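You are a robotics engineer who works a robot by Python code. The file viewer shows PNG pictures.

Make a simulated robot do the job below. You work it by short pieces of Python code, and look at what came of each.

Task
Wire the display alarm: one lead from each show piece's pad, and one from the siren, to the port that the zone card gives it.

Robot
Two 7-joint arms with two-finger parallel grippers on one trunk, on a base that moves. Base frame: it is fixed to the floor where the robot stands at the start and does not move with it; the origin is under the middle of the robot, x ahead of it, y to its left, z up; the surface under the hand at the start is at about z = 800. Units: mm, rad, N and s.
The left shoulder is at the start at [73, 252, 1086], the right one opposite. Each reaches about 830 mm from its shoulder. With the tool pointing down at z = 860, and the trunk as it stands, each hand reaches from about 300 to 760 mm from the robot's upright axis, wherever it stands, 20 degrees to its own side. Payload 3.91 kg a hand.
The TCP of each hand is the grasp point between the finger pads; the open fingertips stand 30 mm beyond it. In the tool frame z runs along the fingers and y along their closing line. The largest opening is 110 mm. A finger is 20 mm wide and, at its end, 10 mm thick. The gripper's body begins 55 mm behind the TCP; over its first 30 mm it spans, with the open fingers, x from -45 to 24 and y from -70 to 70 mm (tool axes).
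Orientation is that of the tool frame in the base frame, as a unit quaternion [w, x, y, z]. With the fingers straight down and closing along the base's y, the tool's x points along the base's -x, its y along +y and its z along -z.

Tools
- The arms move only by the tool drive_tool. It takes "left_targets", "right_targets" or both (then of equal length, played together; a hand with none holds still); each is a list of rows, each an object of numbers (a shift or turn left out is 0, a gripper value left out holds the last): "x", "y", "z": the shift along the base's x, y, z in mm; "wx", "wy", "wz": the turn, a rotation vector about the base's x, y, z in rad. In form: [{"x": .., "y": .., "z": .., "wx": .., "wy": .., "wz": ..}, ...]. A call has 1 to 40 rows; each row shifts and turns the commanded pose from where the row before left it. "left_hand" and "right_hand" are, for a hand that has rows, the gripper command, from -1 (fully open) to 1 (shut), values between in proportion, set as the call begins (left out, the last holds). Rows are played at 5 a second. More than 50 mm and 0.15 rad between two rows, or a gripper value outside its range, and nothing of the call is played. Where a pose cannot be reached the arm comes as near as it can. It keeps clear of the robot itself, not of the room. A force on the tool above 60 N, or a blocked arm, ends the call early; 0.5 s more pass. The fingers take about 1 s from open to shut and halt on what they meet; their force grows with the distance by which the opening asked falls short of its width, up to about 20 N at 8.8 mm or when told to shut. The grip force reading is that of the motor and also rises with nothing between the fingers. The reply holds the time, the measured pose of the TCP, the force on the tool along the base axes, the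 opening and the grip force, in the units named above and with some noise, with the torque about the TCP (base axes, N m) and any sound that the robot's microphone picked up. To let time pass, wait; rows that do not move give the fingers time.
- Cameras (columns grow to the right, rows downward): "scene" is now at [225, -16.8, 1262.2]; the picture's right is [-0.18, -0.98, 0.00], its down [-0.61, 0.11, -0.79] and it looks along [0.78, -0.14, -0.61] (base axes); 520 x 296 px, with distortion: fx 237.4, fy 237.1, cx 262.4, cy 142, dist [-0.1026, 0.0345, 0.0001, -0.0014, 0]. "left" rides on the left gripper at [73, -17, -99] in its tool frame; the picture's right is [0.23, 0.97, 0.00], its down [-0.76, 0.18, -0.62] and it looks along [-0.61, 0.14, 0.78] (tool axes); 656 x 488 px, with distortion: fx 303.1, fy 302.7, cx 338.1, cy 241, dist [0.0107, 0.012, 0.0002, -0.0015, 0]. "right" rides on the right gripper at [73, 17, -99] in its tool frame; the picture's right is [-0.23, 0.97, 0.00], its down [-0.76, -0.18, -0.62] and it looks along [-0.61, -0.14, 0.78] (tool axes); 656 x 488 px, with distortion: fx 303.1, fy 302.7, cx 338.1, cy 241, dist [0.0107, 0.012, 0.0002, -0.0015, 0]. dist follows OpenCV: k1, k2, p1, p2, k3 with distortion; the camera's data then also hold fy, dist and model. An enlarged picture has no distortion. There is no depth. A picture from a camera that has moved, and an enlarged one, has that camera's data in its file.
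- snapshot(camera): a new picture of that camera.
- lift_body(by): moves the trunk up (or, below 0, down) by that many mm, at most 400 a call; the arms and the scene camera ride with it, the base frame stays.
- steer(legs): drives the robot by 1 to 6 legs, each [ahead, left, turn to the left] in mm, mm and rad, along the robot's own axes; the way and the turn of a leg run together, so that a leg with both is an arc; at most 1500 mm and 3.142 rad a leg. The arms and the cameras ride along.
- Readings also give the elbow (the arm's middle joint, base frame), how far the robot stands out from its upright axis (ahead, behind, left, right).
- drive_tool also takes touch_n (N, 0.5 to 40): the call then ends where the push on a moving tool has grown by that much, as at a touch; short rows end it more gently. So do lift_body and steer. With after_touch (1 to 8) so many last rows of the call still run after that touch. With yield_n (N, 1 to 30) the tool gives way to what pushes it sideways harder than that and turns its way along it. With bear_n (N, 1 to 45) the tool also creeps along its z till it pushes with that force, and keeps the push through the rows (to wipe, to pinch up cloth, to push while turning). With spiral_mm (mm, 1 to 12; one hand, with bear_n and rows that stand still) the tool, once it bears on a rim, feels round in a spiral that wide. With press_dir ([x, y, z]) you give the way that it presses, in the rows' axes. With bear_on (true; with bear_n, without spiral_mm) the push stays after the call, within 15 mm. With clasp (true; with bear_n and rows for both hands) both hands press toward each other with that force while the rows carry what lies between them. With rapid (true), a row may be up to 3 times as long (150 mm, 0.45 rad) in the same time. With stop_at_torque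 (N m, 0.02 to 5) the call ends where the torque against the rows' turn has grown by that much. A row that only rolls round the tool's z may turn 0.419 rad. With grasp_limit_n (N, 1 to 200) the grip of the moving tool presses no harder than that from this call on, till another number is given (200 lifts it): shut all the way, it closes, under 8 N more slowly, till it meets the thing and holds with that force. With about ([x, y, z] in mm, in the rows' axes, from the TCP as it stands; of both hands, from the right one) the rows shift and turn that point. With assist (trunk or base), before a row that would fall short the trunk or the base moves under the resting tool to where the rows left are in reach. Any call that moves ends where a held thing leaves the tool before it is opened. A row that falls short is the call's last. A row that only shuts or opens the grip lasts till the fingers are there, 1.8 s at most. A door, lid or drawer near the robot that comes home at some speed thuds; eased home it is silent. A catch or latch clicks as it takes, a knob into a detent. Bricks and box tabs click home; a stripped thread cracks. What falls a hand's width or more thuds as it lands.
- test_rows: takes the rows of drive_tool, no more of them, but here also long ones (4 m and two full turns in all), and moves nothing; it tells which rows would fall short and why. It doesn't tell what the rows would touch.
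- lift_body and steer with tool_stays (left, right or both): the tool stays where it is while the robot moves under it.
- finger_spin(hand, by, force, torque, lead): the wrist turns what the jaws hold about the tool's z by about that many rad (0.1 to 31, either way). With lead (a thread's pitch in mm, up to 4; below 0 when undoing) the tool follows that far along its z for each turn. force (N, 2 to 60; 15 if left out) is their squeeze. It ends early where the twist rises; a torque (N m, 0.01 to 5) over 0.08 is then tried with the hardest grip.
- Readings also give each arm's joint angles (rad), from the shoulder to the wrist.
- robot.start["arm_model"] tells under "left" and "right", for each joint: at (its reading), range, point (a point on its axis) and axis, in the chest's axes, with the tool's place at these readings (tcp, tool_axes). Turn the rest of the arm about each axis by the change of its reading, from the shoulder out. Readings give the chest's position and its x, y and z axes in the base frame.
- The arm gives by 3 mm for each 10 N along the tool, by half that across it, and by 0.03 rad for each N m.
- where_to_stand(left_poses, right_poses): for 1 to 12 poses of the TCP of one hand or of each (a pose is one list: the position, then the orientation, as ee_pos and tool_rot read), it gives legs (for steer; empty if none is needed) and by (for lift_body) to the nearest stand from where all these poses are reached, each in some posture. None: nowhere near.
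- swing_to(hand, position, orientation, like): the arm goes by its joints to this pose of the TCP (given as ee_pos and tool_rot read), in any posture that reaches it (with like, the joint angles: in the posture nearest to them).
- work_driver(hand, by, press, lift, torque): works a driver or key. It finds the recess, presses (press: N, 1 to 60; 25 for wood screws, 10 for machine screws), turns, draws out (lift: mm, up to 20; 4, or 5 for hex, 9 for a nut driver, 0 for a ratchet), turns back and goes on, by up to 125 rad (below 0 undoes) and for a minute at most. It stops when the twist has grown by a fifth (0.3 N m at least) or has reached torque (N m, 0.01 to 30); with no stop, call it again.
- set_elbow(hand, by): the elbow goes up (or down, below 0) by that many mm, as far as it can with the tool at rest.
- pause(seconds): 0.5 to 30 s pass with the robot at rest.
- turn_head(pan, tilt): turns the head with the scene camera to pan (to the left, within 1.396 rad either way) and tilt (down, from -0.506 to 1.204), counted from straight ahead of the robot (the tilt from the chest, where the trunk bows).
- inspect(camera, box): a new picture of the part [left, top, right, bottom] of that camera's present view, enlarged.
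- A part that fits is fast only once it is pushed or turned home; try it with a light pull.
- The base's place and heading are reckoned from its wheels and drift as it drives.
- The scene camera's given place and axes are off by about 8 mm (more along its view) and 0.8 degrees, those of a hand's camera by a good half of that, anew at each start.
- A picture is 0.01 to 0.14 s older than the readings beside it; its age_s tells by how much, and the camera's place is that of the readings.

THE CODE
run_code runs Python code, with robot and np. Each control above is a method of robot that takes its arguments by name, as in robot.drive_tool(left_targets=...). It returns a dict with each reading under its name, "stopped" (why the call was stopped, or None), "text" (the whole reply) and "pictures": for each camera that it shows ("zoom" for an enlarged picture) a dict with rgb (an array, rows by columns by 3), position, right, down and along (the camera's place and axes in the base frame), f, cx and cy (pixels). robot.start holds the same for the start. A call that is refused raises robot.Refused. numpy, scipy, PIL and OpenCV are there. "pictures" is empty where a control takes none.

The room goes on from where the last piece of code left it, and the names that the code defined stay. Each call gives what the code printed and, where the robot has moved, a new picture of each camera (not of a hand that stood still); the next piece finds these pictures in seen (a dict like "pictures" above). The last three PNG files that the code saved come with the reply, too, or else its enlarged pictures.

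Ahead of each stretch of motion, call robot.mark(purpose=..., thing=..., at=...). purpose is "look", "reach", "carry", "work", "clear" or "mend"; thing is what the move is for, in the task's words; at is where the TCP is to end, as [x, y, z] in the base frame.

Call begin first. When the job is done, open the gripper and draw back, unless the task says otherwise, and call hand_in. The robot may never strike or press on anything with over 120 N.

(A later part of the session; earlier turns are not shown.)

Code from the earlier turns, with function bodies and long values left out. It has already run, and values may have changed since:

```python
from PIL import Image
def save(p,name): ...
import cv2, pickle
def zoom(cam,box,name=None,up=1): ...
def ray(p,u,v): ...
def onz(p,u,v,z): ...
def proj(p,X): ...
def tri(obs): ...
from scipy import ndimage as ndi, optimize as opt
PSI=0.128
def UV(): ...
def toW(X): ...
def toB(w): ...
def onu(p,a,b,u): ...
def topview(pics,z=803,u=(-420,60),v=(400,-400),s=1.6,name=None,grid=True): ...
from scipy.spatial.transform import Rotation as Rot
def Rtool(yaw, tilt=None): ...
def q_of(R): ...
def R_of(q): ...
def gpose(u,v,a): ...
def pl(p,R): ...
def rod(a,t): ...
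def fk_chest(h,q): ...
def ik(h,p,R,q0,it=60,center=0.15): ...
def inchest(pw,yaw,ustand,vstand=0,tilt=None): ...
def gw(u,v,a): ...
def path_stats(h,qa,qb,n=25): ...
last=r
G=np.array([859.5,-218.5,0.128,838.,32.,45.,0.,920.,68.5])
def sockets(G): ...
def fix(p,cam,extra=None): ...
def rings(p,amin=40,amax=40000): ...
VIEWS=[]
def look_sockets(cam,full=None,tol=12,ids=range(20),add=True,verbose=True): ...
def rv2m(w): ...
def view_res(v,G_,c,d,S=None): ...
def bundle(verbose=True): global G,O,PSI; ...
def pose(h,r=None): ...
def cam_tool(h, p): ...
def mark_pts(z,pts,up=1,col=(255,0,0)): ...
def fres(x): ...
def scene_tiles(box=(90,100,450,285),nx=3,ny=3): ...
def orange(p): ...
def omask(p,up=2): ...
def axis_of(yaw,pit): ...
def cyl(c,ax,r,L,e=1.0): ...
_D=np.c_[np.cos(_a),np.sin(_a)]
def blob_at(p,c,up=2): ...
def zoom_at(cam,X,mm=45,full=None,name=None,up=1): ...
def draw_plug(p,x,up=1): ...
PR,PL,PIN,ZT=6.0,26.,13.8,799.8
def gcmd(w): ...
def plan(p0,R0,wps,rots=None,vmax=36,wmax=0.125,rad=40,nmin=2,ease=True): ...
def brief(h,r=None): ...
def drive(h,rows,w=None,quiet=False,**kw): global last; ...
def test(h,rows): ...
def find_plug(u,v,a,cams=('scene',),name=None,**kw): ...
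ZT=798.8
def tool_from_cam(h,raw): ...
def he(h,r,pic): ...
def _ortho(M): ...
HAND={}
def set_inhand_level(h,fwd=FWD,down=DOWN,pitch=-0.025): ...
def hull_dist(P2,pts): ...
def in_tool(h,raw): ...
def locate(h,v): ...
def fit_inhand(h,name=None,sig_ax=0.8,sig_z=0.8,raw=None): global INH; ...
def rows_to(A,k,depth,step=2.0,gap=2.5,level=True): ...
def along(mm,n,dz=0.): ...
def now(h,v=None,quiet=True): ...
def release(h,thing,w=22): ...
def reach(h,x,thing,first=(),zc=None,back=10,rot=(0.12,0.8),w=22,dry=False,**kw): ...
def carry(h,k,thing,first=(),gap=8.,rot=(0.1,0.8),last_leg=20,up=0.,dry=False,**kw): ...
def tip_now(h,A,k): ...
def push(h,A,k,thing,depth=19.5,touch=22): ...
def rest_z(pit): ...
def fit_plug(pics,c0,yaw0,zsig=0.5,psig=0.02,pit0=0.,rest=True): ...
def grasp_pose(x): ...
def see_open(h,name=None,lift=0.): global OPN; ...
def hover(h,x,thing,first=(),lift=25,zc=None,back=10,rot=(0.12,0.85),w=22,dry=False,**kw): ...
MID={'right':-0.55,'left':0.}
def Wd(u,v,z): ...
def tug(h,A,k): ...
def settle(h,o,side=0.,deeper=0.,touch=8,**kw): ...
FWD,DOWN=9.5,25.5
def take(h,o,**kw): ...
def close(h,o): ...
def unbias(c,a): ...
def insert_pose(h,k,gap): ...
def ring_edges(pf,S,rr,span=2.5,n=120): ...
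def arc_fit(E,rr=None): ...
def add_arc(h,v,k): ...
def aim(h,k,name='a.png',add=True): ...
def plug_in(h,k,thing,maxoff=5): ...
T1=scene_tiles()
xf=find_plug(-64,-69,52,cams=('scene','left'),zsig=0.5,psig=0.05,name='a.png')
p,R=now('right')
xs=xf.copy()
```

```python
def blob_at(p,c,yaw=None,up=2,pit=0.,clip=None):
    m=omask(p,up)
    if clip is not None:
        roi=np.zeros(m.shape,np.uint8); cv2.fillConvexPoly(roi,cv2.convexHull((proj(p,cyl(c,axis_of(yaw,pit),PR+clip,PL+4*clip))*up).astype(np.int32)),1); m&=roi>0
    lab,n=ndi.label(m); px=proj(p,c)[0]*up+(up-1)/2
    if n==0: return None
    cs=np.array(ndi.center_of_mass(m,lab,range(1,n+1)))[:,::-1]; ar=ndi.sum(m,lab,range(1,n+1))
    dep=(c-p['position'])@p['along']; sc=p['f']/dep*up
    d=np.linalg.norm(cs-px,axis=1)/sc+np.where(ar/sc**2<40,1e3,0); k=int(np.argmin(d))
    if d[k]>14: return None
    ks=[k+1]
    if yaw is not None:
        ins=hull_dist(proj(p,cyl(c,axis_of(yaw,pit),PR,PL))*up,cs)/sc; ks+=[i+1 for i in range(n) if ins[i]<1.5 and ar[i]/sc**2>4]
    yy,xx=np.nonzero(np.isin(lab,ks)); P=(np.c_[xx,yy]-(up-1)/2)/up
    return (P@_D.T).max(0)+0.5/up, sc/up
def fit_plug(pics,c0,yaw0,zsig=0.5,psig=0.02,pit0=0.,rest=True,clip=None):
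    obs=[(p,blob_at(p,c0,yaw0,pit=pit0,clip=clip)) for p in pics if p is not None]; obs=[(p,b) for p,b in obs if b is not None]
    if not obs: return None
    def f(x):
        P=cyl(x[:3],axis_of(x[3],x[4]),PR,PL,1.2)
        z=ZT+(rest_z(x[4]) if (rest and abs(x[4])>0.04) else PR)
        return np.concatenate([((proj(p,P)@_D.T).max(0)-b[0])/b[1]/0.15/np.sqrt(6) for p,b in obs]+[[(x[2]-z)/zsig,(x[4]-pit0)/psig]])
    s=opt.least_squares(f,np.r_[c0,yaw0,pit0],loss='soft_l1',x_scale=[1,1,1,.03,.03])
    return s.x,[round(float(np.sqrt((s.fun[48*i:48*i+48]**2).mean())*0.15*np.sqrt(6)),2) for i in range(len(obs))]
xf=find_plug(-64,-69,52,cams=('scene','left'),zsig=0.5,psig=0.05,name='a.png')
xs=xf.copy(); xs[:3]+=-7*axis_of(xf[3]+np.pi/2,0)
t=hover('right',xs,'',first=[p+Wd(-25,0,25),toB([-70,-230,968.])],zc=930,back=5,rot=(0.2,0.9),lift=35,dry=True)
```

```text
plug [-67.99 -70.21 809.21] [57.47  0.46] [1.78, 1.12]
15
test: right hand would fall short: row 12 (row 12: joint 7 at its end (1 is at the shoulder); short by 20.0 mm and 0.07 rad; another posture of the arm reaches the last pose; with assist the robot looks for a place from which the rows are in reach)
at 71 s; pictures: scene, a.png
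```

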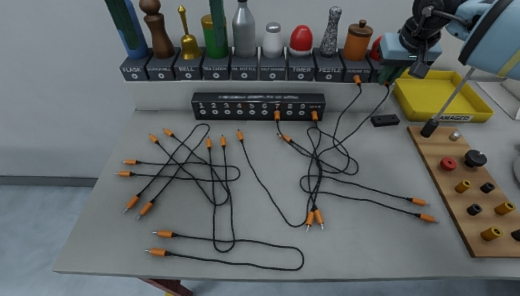

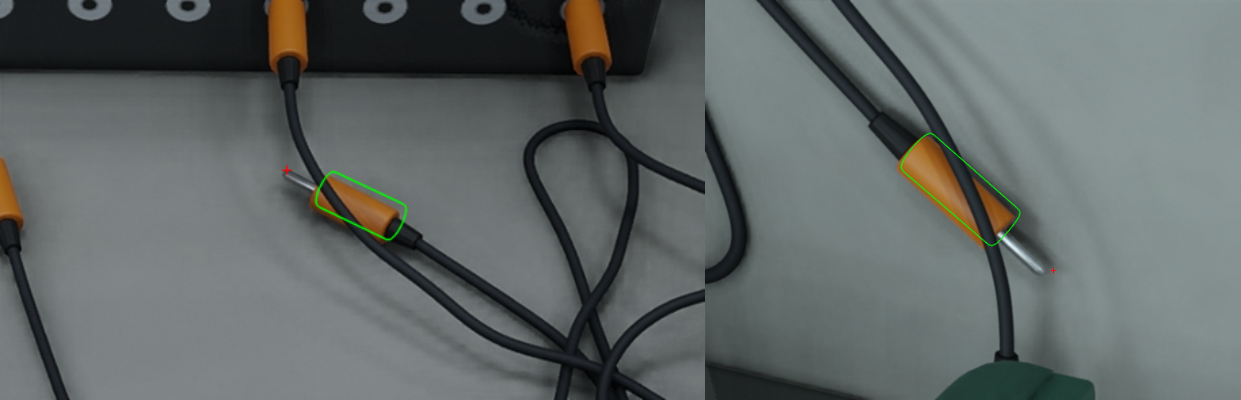

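```python
c=toB([-64,-69,ZT+PR]); zs=zoom_at('scene',c); zl=zoom_at('left',c)
Image.fromarray(np.hstack([cv2.resize(omask(z).astype(np.uint8)*255,(int(400*z['rgb'].shape[1]/z['rgb'].shape[0]),400)) for z in (zs,zl)])).save('a.png')
for z in (zs,zl):
    x,rms=fit_plug([z],c,np.radians(52)+PSI,psig=0.02); print(toW(x[:3]),np.degrees(x[3:]-[PSI,0]),rms)
k=295/400; print(toW(onz(zs,284*k,173*k,804.8)),toW(onz(zs,392*k,225*k,804.8)))
k=489/400; print(toW(onz(zl,(1042-705)*k,273*k,804.8)),toW(onz(zl,(912-705)*k,149*k,804.8)))
```

```text
[-65.53 -68.49 804.74] [55.36 -0.13] [0.19]
[-65.51 -73.24 804.98] [55.2   0.16] [0.15]
[-50.74 -47.21 804.8 ] [-72.21 -80.1  804.8 ]
[-50.11 -52.02 804.8 ] [-73.46 -83.68 804.8 ]
at 71 s; pictures: a.png
```

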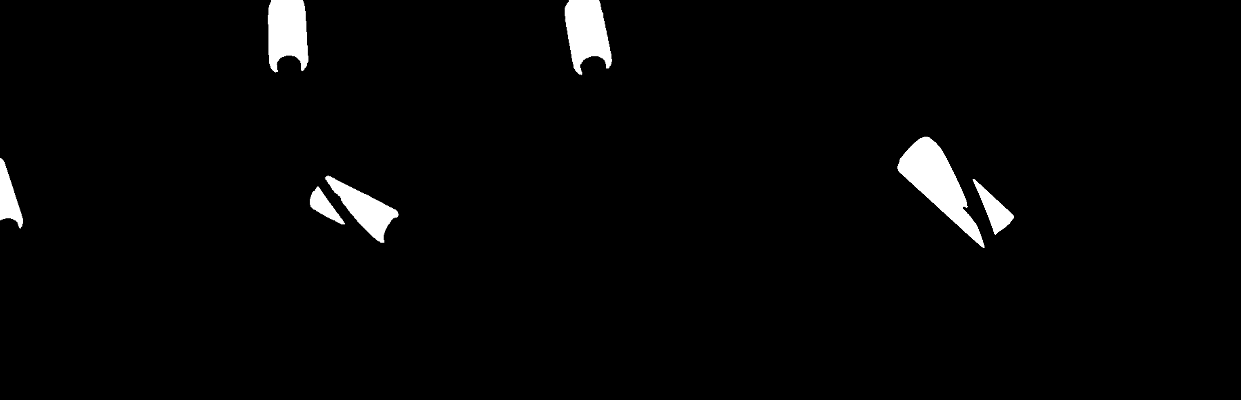

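```python
xf=find_plug(-65.5,-68.5,55,cams=('scene',))
xs=xf.copy(); xs[3]=np.radians(47)+PSI; xs[:3]+=-7*axis_of(xf[3]+np.pi/2,0)
p,R=now('right'); pg,Rg=grasp_pose(xs)
first=[p+Wd(-25,0,25),toB([-70,-230,968.])]
rows=plan(p,R,first+[np.r_[pg[:2],930],pg+[0,0,35],pg+Wd(-5,4,0)],[(0.2,R),(0.85,Rg)]); t=test('right',rows)
if 'every row' in t:
    release('right',"plug in the siren's socket",w=20)
    hover('right',xs,'plug of the oil bottle lead',first=first,zc=930,back=5,rot=(0.2,0.9),lift=35,w=21)
    o=see_open('right','a.png',lift=35)
```

```text
plug [-65.67 -68.32 804.73] [55.37 -0.08] [0.18]
test: every row is in reach
t=75.1 right W=[-66.75 -81.18 863.5 ] yaw=47.1 tilt=18.7 F(u,v,z)=[-0.3  -0.87  0.4 ] open=20.8 gf=0.1 q=[ 2.05  0.44 -1.6   1.51 -1.71  1.2  -2.85] elbow=[-275. -384. 1062.] stop=None
    right joints allow a turn about the tool's z of: [5.934, 0.0]
aim [-66.39 -79.25 865.3 ]
between fingers [ 12.55   4.37 -59.65] [9.02 7.68] [0.15]
at 75 s; pictures: scene, right, a.png
```

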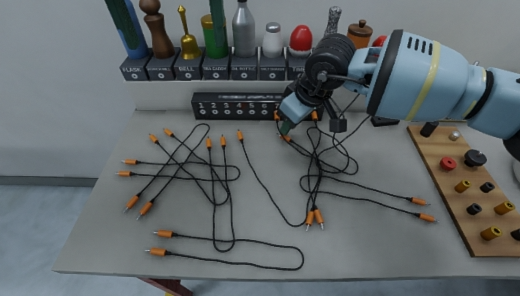

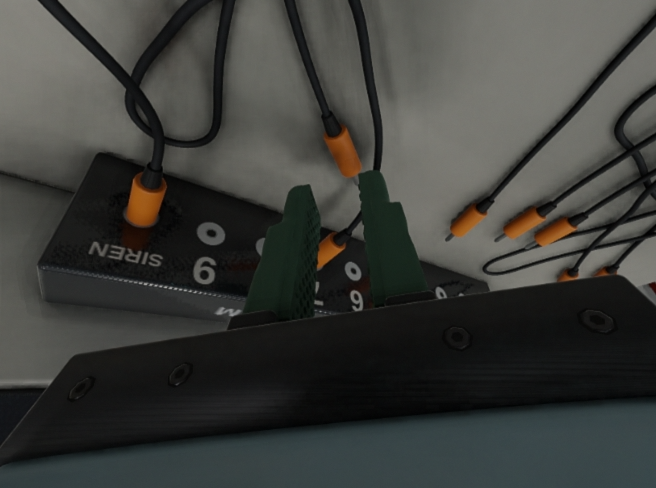

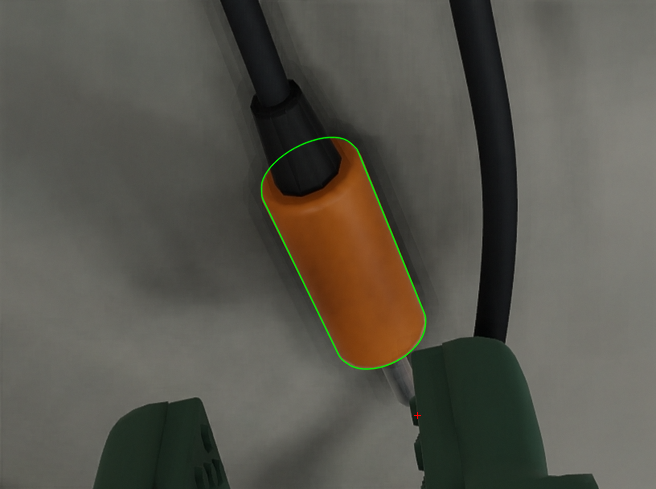

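```python
def tri_curve(pa,ptsa,pb,polyb):
    polyb=np.array(polyb,float); t=np.linspace(0,len(polyb)-1,200); Q=np.c_[np.interp(t,range(len(polyb)),polyb[:,0]),np.interp(t,range(len(polyb)),polyb[:,1])]
    out=[]
    for a in ptsa:
        c=[tri([(pa,*a),(pb,*q)]) for q in Q]; i=int(np.argmin([x[1][0] for x in c])); out.append(c[i][0])
    return np.array(out)
rf=fix(seen['right'],'right'); k=295/400
Cb=tri_curve(rf,[(362,40),(372,85),(378,130),(377,168),(356,222)],zs,np.array([(289,85),(292,120),(298,146),(310,170),(340,208),(380,244),(430,283),(470,320),(510,345)])*k)
print(toW(Cb)); p,R=now('right'); Lf=Rot.from_euler('z',np.radians(47)+PSI).as_matrix()
print('from the TCP',(Cb-p)@Lf); print('plug from the TCP',(xf[:3]-p)@Lf,toW(p))
```

```text
[[-116.34  -97.39  815.75]
 [-107.99  -86.73  820.84]
 [ -95.55  -73.29  822.92]
 [ -80.15  -60.66  824.25]
 [ -47.27  -48.33  829.54]]
from the TCP [[-45.92  22.13 -46.44]
 [-32.43  23.3  -41.36]
 [-14.11  23.37 -39.27]
 [  5.62  20.72 -37.95]
 [ 37.07   5.08 -32.65]]
plug from the TCP [  9.9    4.9  -57.46] [-68.83 -78.9  862.19]
at 75 s; pictures: 444_zoom.png, 445_zoom.png, 446_zoom.png
```

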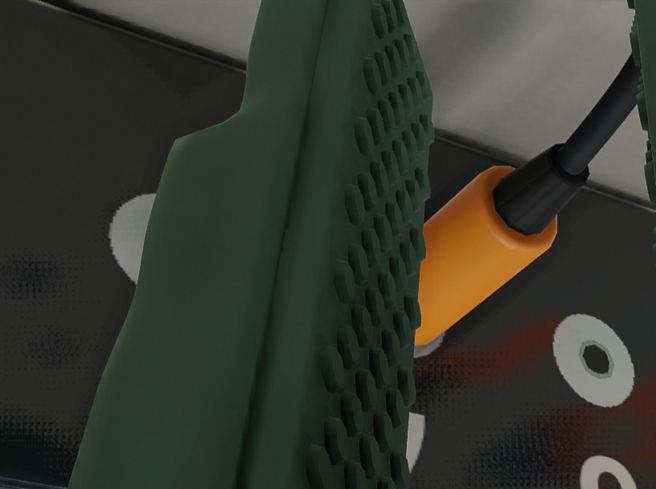

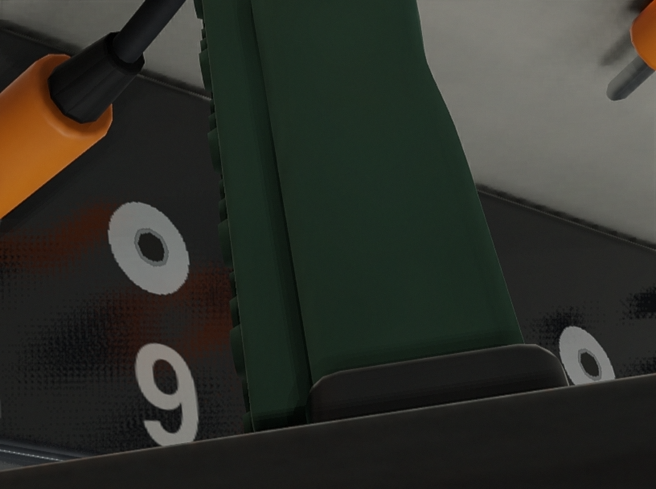

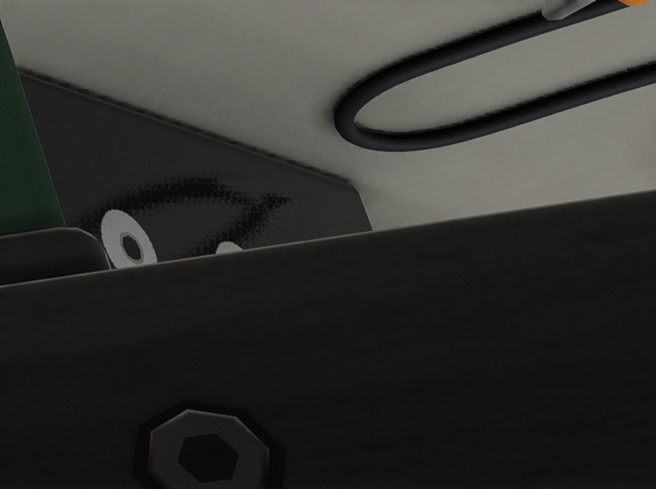

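```python
yw=np.radians(45.5)+PSI; Rg=Rtool(yw); Lf=Rot.from_euler('z',yw).as_matrix()
pg=np.r_[(xf[:3]-Lf@np.array([FWD+0.3,MID['right'],0]))[:2],p[2]-31.5]
rows=plan(p,R,[p+Lf@np.array([-11,-2,-5.]),p+Lf@np.array([-11,-1,-17.]),pg+Lf@np.array([-3,0,11.]),pg],[(0.4,Rg)],vmax=11,rad=5)
t=test('right',rows)
if 'every row' in t:
    drive('right',rows,w=23,touch_n=8); print('aim',toW(pg))
    o=see_open('right','a.png')
```

```text
test: every row is in reach
t=77.2 right W=[-72.43 -77.94 834.  ] yaw=45.7 tilt=20.3 F(u,v,z)=[2.21 0.86 3.2 ] open=22.7 gf=0.2 q=[ 2.01  0.44 -1.64  1.53 -1.78  1.12 -2.79] elbow=[-279. -383. 1051.] stop=None
    right joints allow a turn about the tool's z of: [6.283, -0.175]
aim [-72.93 -74.93 830.69]
between fingers [  8.91  -0.14 -26.76] [ 8.72 -1.63] [0.21]
at 77 s; pictures: scene, right, a.png
```

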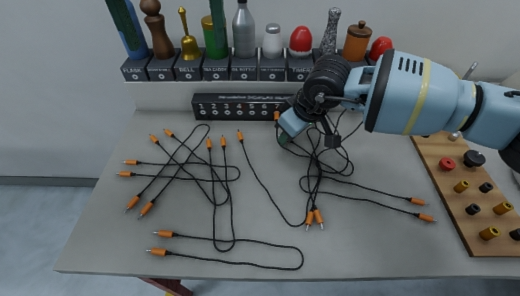

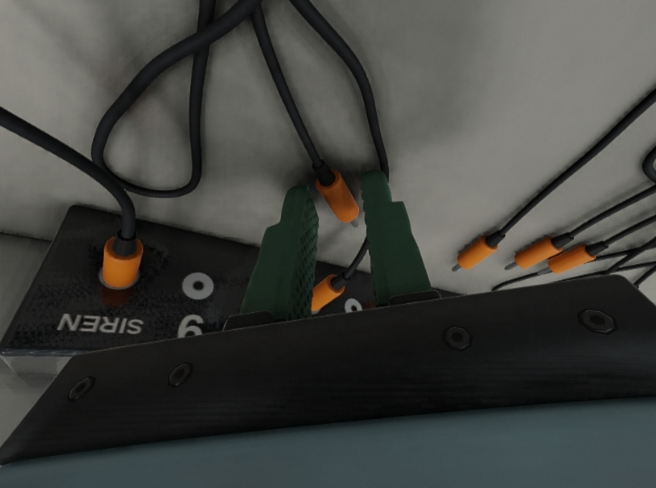

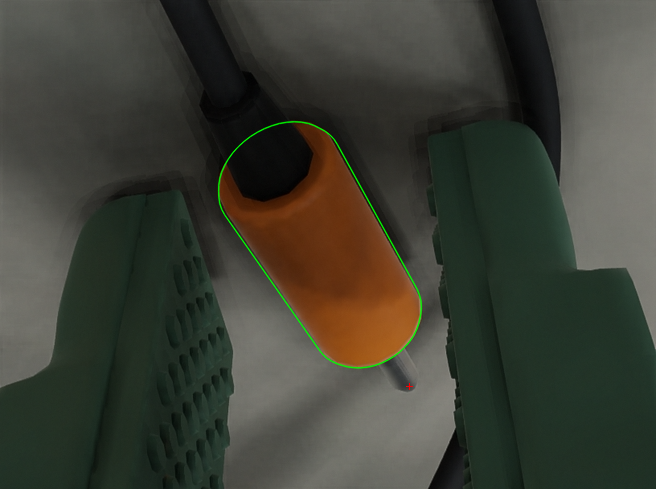

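```python
close('right',o); HAND['right']=fit_inhand('right','b.png')
_=zoom('right',[250,100,470,300],'a.png')
```

```text
t=77.7 right W=[-72.55 -79.03 832.3 ] yaw=45.7 tilt=20.3 F(u,v,z)=[-0.98  0.21  0.9 ] open=11.1 gf=20.1 q=[ 2.01  0.45 -1.64  1.53 -1.78  1.11 -2.79] elbow=[-281. -387. 1049.] stop=None
    right joints allow a turn about the tool's z of: [6.283, -0.175]
in hand [ 10.67  -0.23 -26.2 ] [0.21 1.2 ] tip [ 37.47  -0.13 -25.65] n 161 med 0.043
at 78 s; pictures: scene, right, b.png, a.png
```

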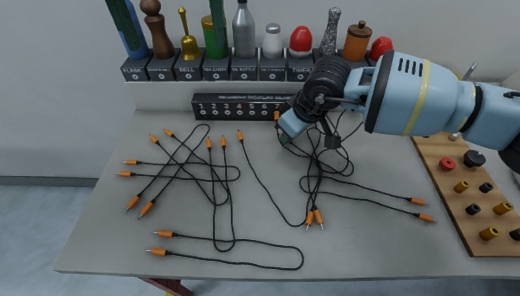

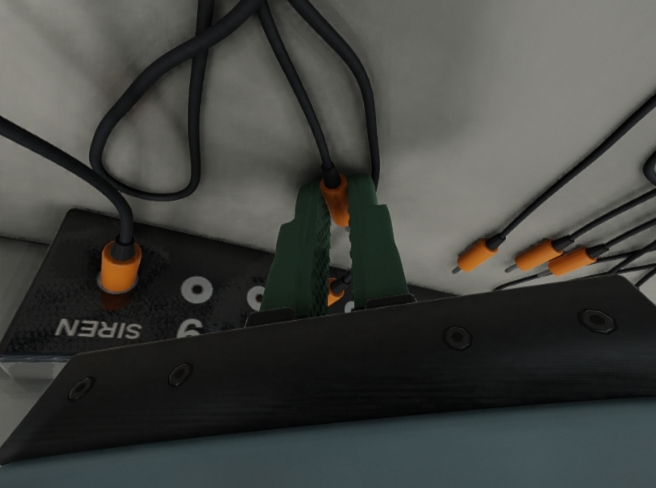

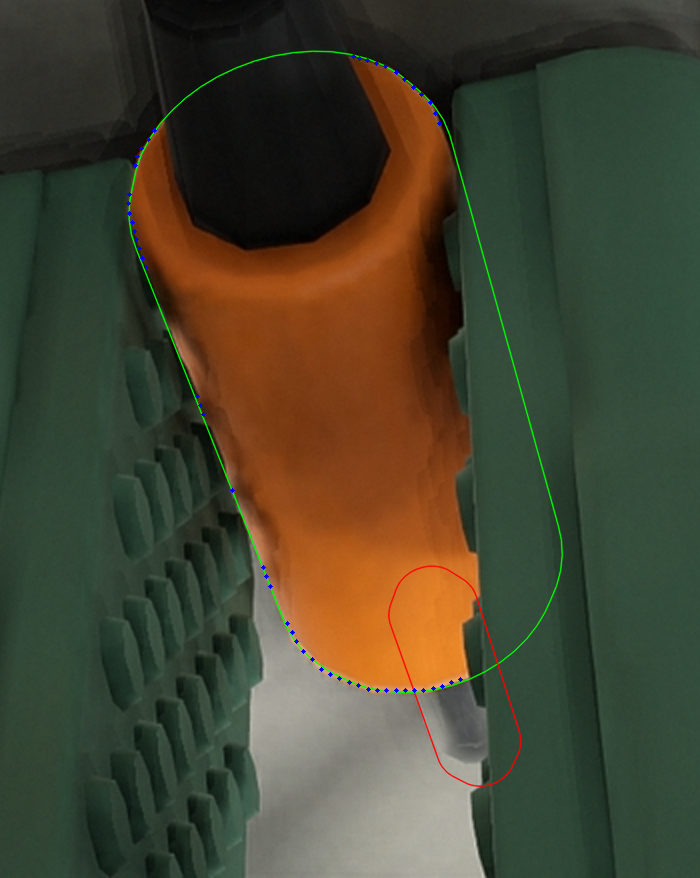

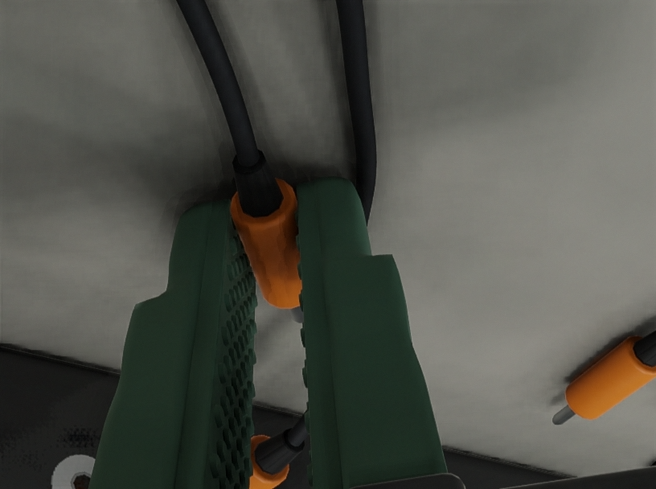

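```python
carry('right',7,'plug of the oil bottle lead to port 8',first=[Wd(1,-3,7)],rot=(0.05,0.4),last_leg=16,vmax=16,gap=7,rad=12)
if not last['stopped']:
    A,ok=plug_in('right',7,'plug of the oil bottle lead into port 8')
T1=scene_tiles(); _=topview(T1,z=803,name='b.png')
```

```text
t=80.1 right W=[-43.17 -78.94 858.6 ] yaw=-0.2 tilt=20.1 F(u,v,z)=[-0.18  0.22 -0.8 ] open=11.0 gf=19.9 q=[ 2.05  0.31 -1.63  1.42 -1.94  1.34 -1.96] elbow=[-266. -339. 1065.] stop=None
    right joints allow a turn about the tool's z of: [5.411, -1.047]
aim [-46.15 -79.73 855.74]
arc [0.55 0.17] 63
in hand [ 11.41  -0.41 -26.84] [0.54 1.96] tip [ 38.19  -0.16 -25.92] n 156 med 0.034
view corr [-0.63 -0.04  0.14] [-0.01 -0.02  0.  ] rms 0.021 n 4
tip-socket [-4.76  2.98  1.3 ] axis yaw,pitch [0.21 0.62] rings [3, 4, 5, 7]
t=82.4 right W=[-35.48 -80.38 854.8 ] yaw=-0.0 tilt=18.8 F(u,v,z)=[-3.35  0.67  0.6 ] open=11.0 gf=20.7 q=[ 2.05  0.29 -1.63  1.36 -1.91  1.34 -2.  ] elbow=[-267. -340. 1064.] stop=stopped in row 9 (right hand): the force on the tool changed by as much as was asked; the commanded pose now lies on the row's line, as far along as the tool got
    right joints allow a turn about the tool's z of: [5.411, -1.047] | stopped in row 9 (right hand): the force on the tool changed by as much as was asked; the commanded pose now lies on the row's line, as far along as the tool got
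tip-socket [ 1.1   2.44 -2.4 ] rings 3
NO SNAP
at 83 s; pictures: scene, right, a.png, b.png
```

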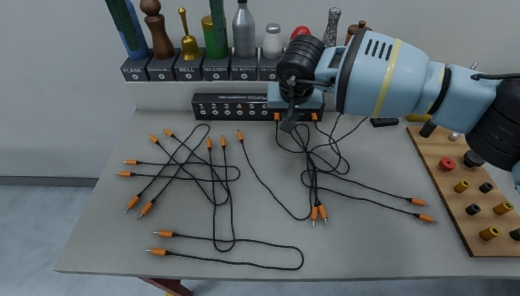

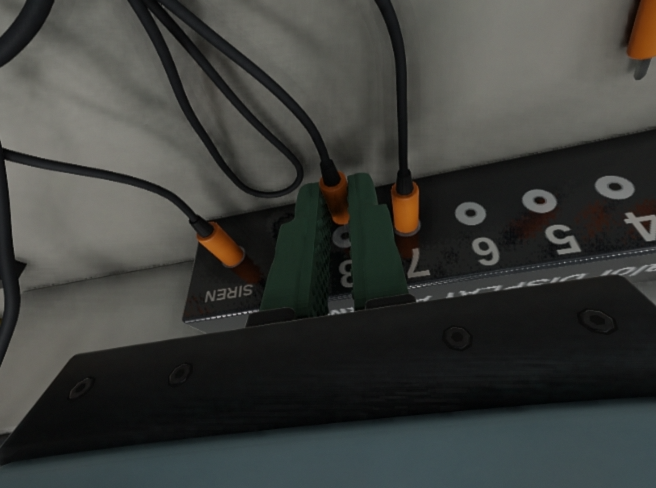

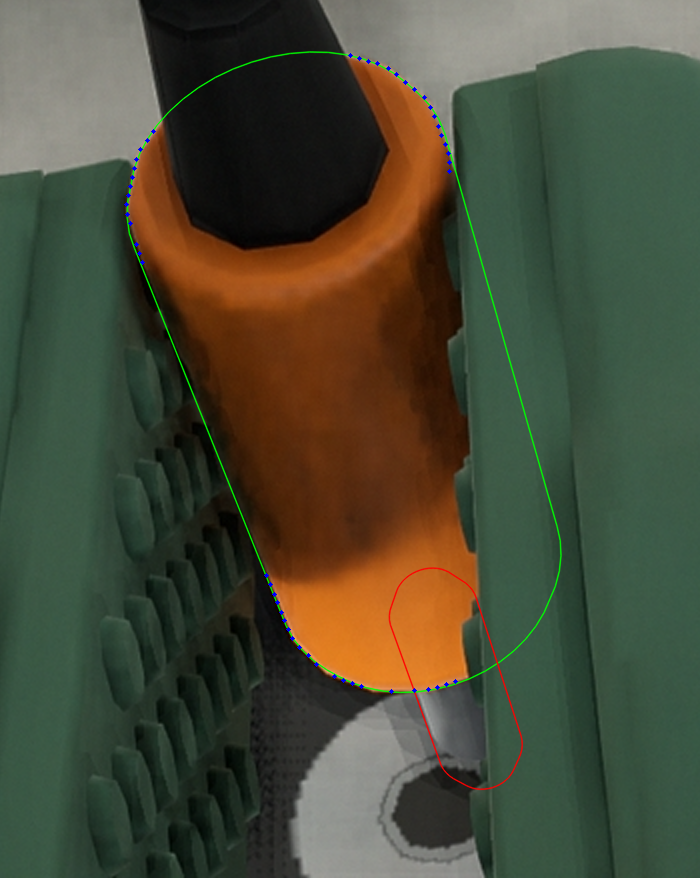

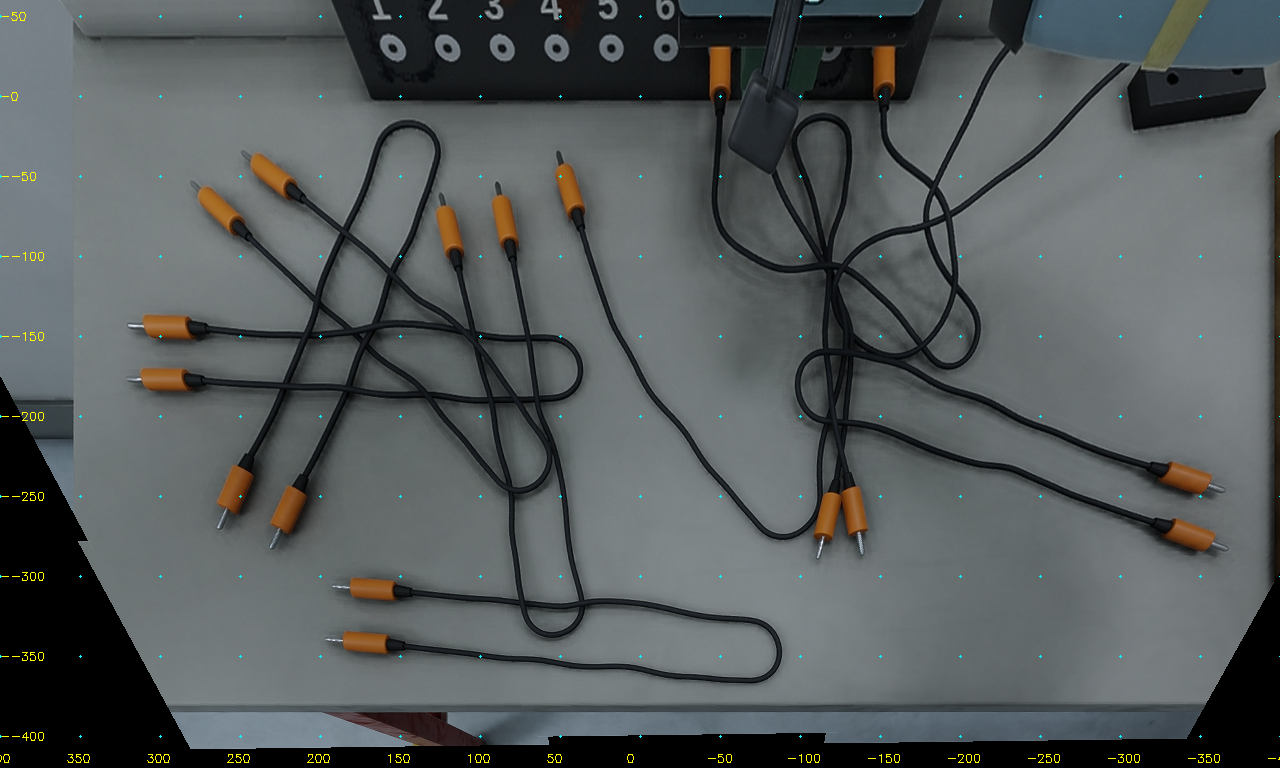

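```python
A=aim('right',7,add=False)
```

```text
arc [-0.8  -0.13] 53
in hand [ 10.62  -0.53 -27.54] [0.52 2.25] tip [ 37.4   -0.29 -26.49] n 172 med 0.03
view corr [ 0.55 -0.07  1.07] [-0.   -0.08  0.1 ] rms 0.04 n 4
tip-socket [ 0.83  2.54 -3.18] axis yaw,pitch [ 0.42 -0.49] rings [3, 4, 5, 7]
at 83 s; pictures: a.png
```

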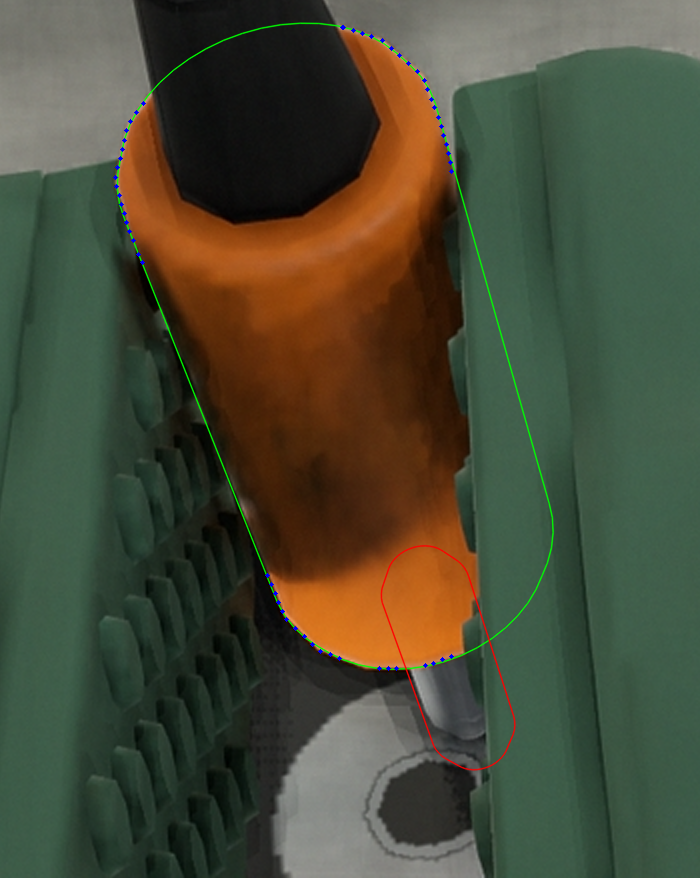

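```python
HAND['right']=(Rtool(0.).T@np.array([9.8,-0.5,-26.9]),HAND['right'][1])
robot.mark(purpose='mend',thing='plug of the oil bottle lead at port 8',at=insert_pose('right',7,-PIN)[0].tolist())
def step(d,n=2): return [dict(zip('xyz',map(float,np.array(d)/n))) for i in range(n)]
drive('right',step(Wd(-3,0,0),1)+step(Wd(-2,-1.8,1.6),1))
A=aim('right',7,add=False)
```

```text
t=83.5 right W=[-40.49 -82.95 857.2 ] yaw=-0.6 tilt=19.5 F(u,v,z)=[0.84 1.22 0.3 ] open=11.0 gf=19.8 q=[ 2.05  0.31 -1.63  1.4  -1.92  1.35 -1.98] elbow=[-266. -339. 1063.] stop=None
    right joints allow a turn about the tool's z of: [5.411, -1.047]
arc [-0.3 -2. ] 41
in hand [ 10.3   -0.48 -27.25] [0.54 1.9 ] tip [ 37.09  -0.22 -26.36] n 153 med 0.034
view corr [0.54 1.62 0.75] [ 0.02 -0.07  0.14] rms 0.035 n 4
tip-socket [-2.13 -1.46 -0.04] axis yaw,pitch [-0.01 -0.25] rings [3, 4, 5, 7]
at 84 s; pictures: scene, right, a.png
```

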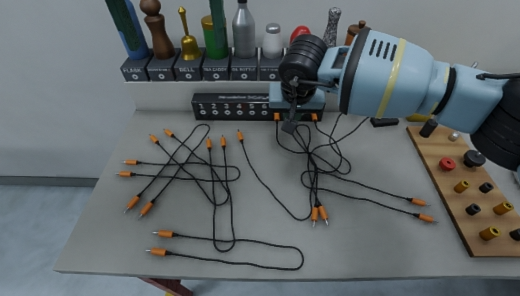

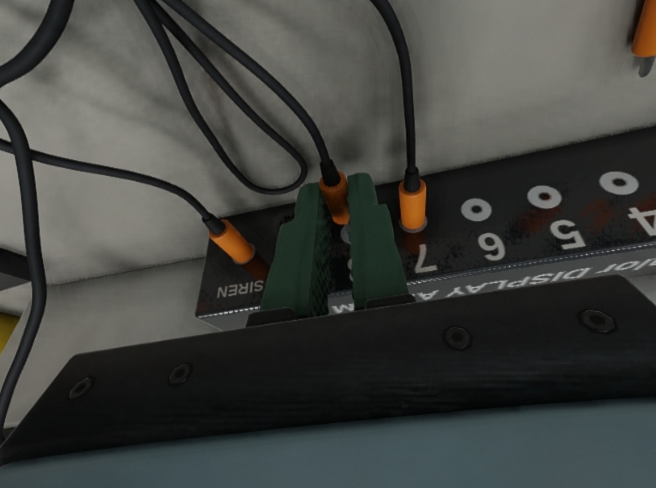

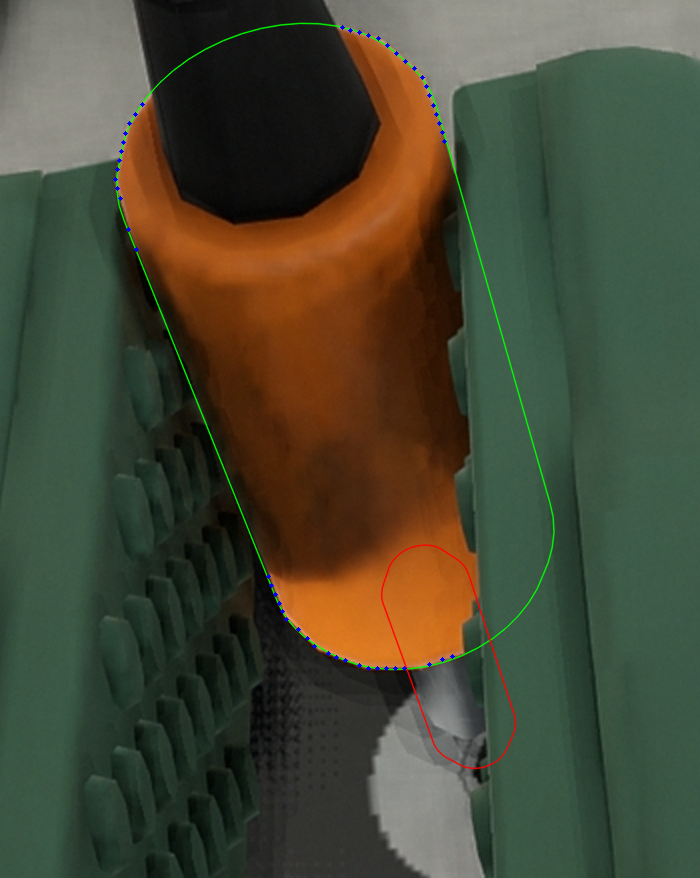

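```python
def push(h,A,k,thing,touch=22,gain=1.0):
    robot.mark(purpose='work',thing=thing,at=insert_pose(h,k,-PIN)[0].tolist())
    r=drive(h,rows_to(A,k,8.0,step=2.6),touch_n=8,quiet=True); brief(h); d=tip_now(h,A,k)
    if d[0]<3.5: print('ON THE RIM'); return False,d
    U,V=UV(); F=max(-np.array(last[h+'_ft_force'])@U,0)
    r=drive(h,along(11.5 if not r['stopped'] else 19-d[0]-0.35*F,4),touch_n=touch-F); d=tip_now(h,A,k)
    return 'snap' in r['text'],d
def plug_in(h,k,thing,maxoff=6,A=None):
    A=aim(h,k) if A is None else A
    for i in range(2):
        d=toW(A['tip'])-toW(sockets(G)[k])
        if A['n']<1 or np.hypot(d[1],d[2])>maxoff or not -15<d[0]<-1.5 or A['ax']@UV()[0]<np.cos(np.radians(8)): print('NOT PUSHED'); return A,False
        if np.hypot(d[1],d[2])<1.6: break
        drive(h,rows_to(A,k,-3.5,gap=3.5)[:2],quiet=True); A=aim(h,k,add=False)
    snap,d=push(h,A,k,thing)
    if snap: d=tug(h,A,k); return A,True
    print('NO SNAP'); return A,False
def rows_to(A,k,depth,step=2.0,gap=2.5,level=True):
    U,V=UV(); S=sockets(G)[k]; w=np.cross(A['ax'],U) if level else np.zeros(3); dR=Rot.from_rotvec(w)
    g0=(S-A['tip'])@U; gap=min(gap,g0); off=A['tip']-A['p']
    d=(S-U*gap-dR.apply(off))-A['p']; ax=U*(d@U); lat=d-ax
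    rows=[dict(zip(('x','y','z','wx','wy','wz'),map(float,np.r_[lat*a+ax*b,w*a]))) for a,b in ((0.75,0.4),(0.25,0.6))]
    m=int(np.ceil(max(gap+depth,0)/step)); rows+=[dict(zip('xyz',map(float,U*(gap+depth)/m))) for i in range(m)]
    return rows
A['tip']=A['tip']+Wd(-0.5,-0.4,0.3); A['p']=A['p']
A,ok=plug_in('right',7,'plug of the oil bottle lead into port 8',A=dict(A,tip=A['tip']+Wd(0,0.8,0)))
T1=scene_tiles(); _=topview(T1,z=803,name='b.png')
```

```text
t=85.7 right W=[-34.18 -81.43 859.2 ] yaw=-0.4 tilt=19.7 F(u,v,z)=[ 0.93 -1.61  2.7 ] open=11.0 gf=20.1 q=[ 2.05  0.3  -1.63  1.36 -1.92  1.33 -2.  ] elbow=[-268. -335. 1065.] stop=stopped in row 7 (right hand): the force on the tool changed by as much as was asked; the commanded pose now lies on the row's line, as far along as the tool got
    right joints allow a turn about the tool's z of: [5.411, -1.047] | stopped in row 7 (right hand): the force on the tool changed by as much as was asked; the commanded pose now lies on the row's line, as far along as the tool got
tip-socket [3.49 0.37 0.7 ] rings 3
ON THE RIM
NO SNAP
at 86 s; pictures: scene, right, b.png
```

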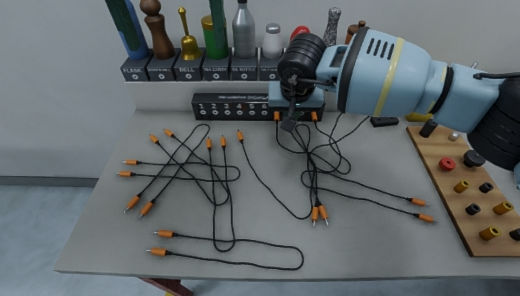

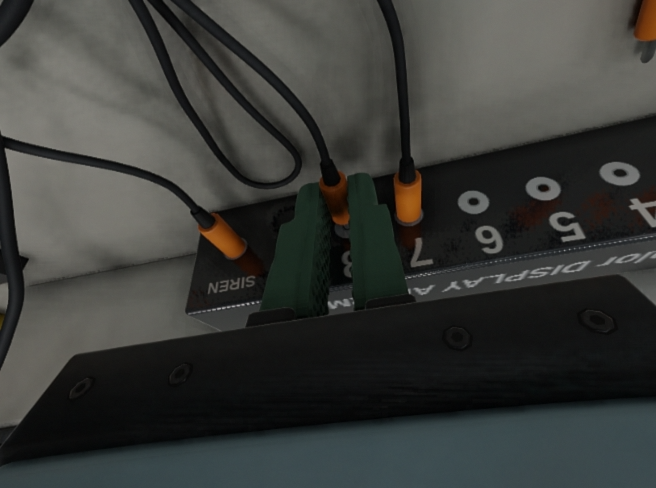

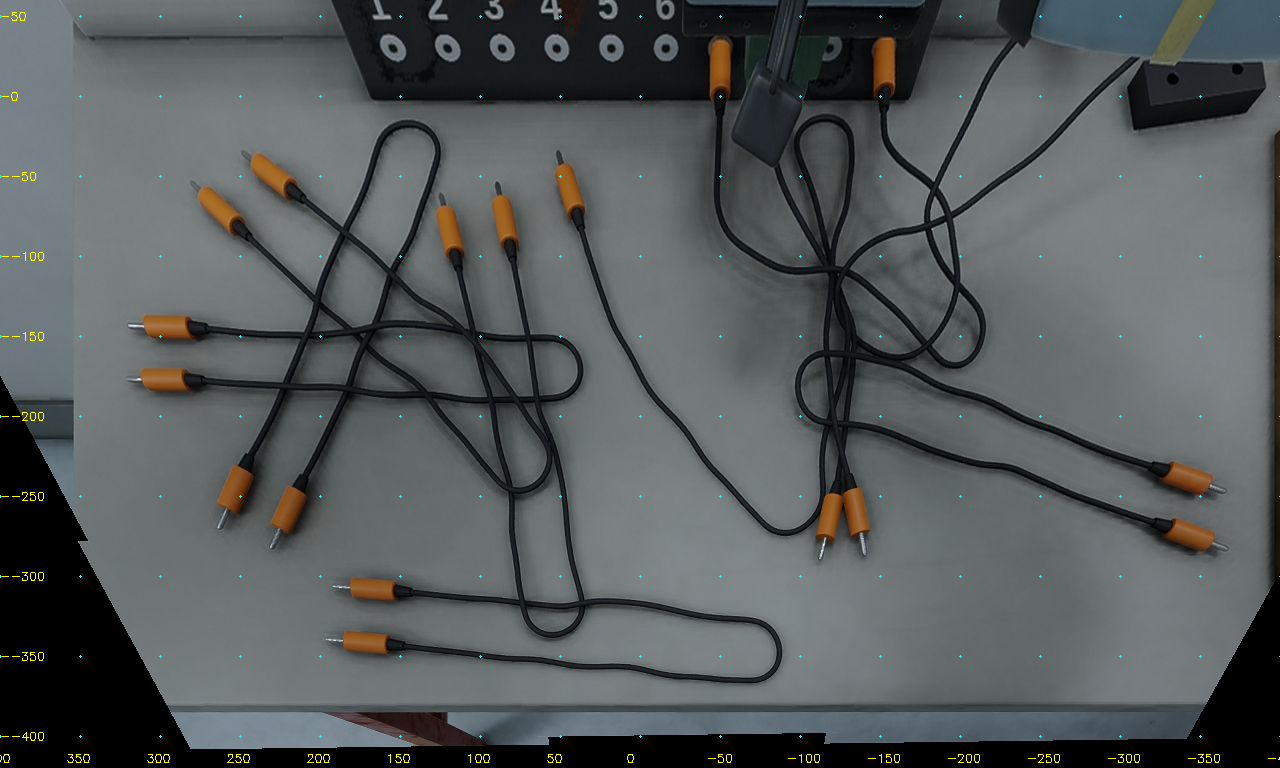

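```python
A=aim('right',7,add=False); d=toW(A['tip'])-toW(sockets(G)[7])
if d[0]>2.2 and np.hypot(d[1],d[2])<1.3:
    r=drive('right',along(20-d[0]+0.5,6),touch_n=22); d=tip_now('right',A,7)
    if 'snap' in r['text']: tug('right',A,7)
```

```text
arc [ 0.25 -0.67] 42
in hand [ 10.31  -0.49 -27.25] [0.52 2.45] tip [ 37.08  -0.25 -26.1 ] n 160 med 0.029
view corr [-0.23  0.51  0.62] [ 0.01 -0.02  0.05] rms 0.021 n 4
tip-socket [3.69 0.43 0.91] axis yaw,pitch [0.05 0.66] rings [3, 4, 5, 7]
t=87.2 right W=[-23.55 -80.79 859.6 ] yaw=-0.7 tilt=19.1 F(u,v,z)=[-9.47 -1.98  2.4 ] open=11.0 gf=20.2 q=[ 2.05  0.27 -1.62  1.29 -1.9   1.33 -2.04] elbow=[-266. -330. 1064.] stop=None
    right joints allow a turn about the tool's z of: [5.411, -0.873] | heard: snap
tip-socket [14.25  0.29  0.92] rings 3
pull 3.5 N []
tip-socket [14.04  0.17  1.13] rings 3
at 88 s; pictures: scene, right, a.png
```

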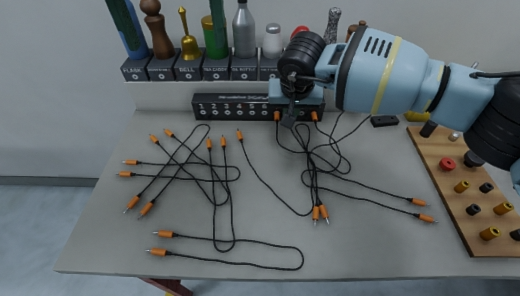

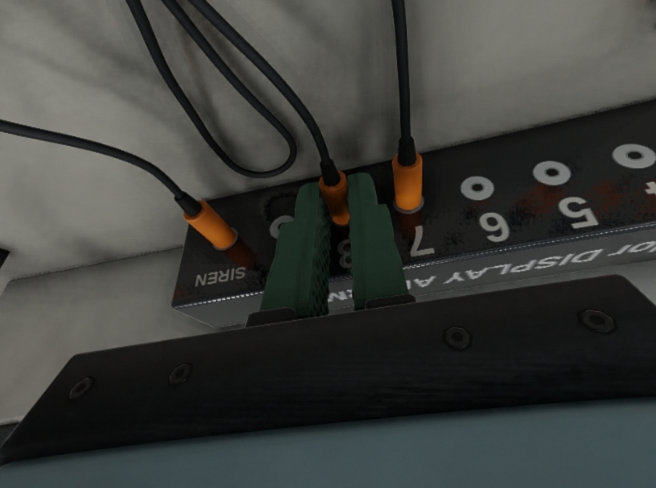

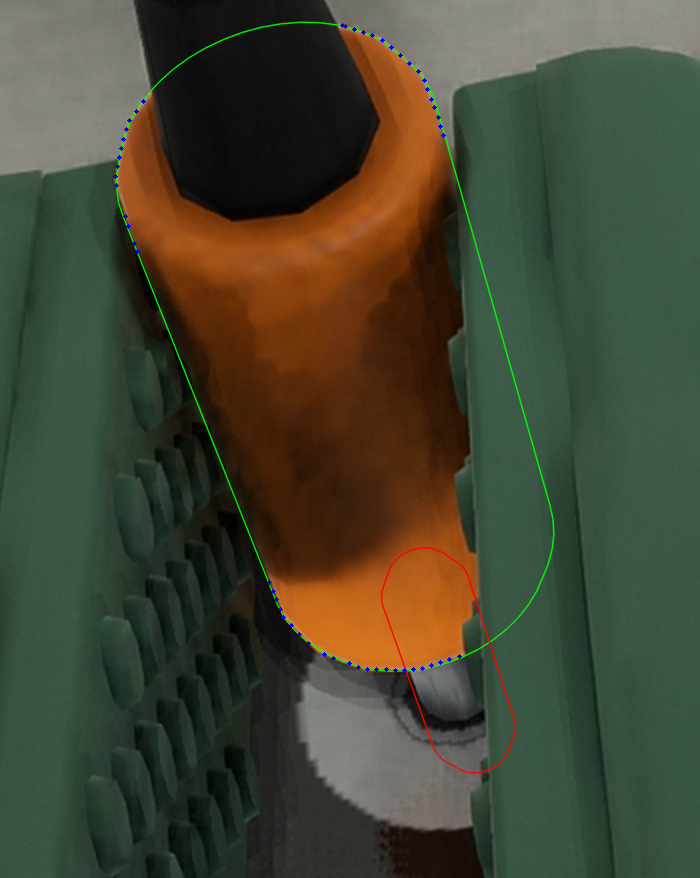

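```python
def push(h,A,k,thing,touch=22):
    robot.mark(purpose='work',thing=thing,at=insert_pose(h,k,-PIN)[0].tolist())
    r=drive(h,rows_to(A,k,8.0,step=2.6),touch_n=10,quiet=True); brief(h); d=tip_now(h,A,k)
    if d[0]<2.4 or (d[0]<4.5 and np.hypot(d[1],d[2])>1.7): print('ON THE RIM'); return False,d
    U,V=UV(); F=max(-np.array(last[h+'_ft_force'])@U,0); L=20.3-d[0]-0.35*F
    r=drive(h,along(L,int(np.ceil(L/3))),touch_n=touch-F); d=tip_now(h,A,k)
    return 'snap' in r['text'],d
T1=scene_tiles(); tv=topview(T1,z=804.8,u=(-310,-140),v=(-50,-230),s=6,name='a.png')
xa=find_plug(-259,-118,173,clip=0.8); xb=find_plug(-256,-135,-171,clip=0.8)
z=zoom_at('scene',xb[:3],mm=40); Image.fromarray(np.vstack([draw_plug(z,xa,2),draw_plug(z,xb,2)])).save('b.png')
```

```text
plug [-262.93 -118.34  806.82] [165.93  10.96] [0.41]
plug [-258.36 -135.32  804.36] [-168.35    1.36] [0.31]
at 88 s; pictures: a.png, b.png
```

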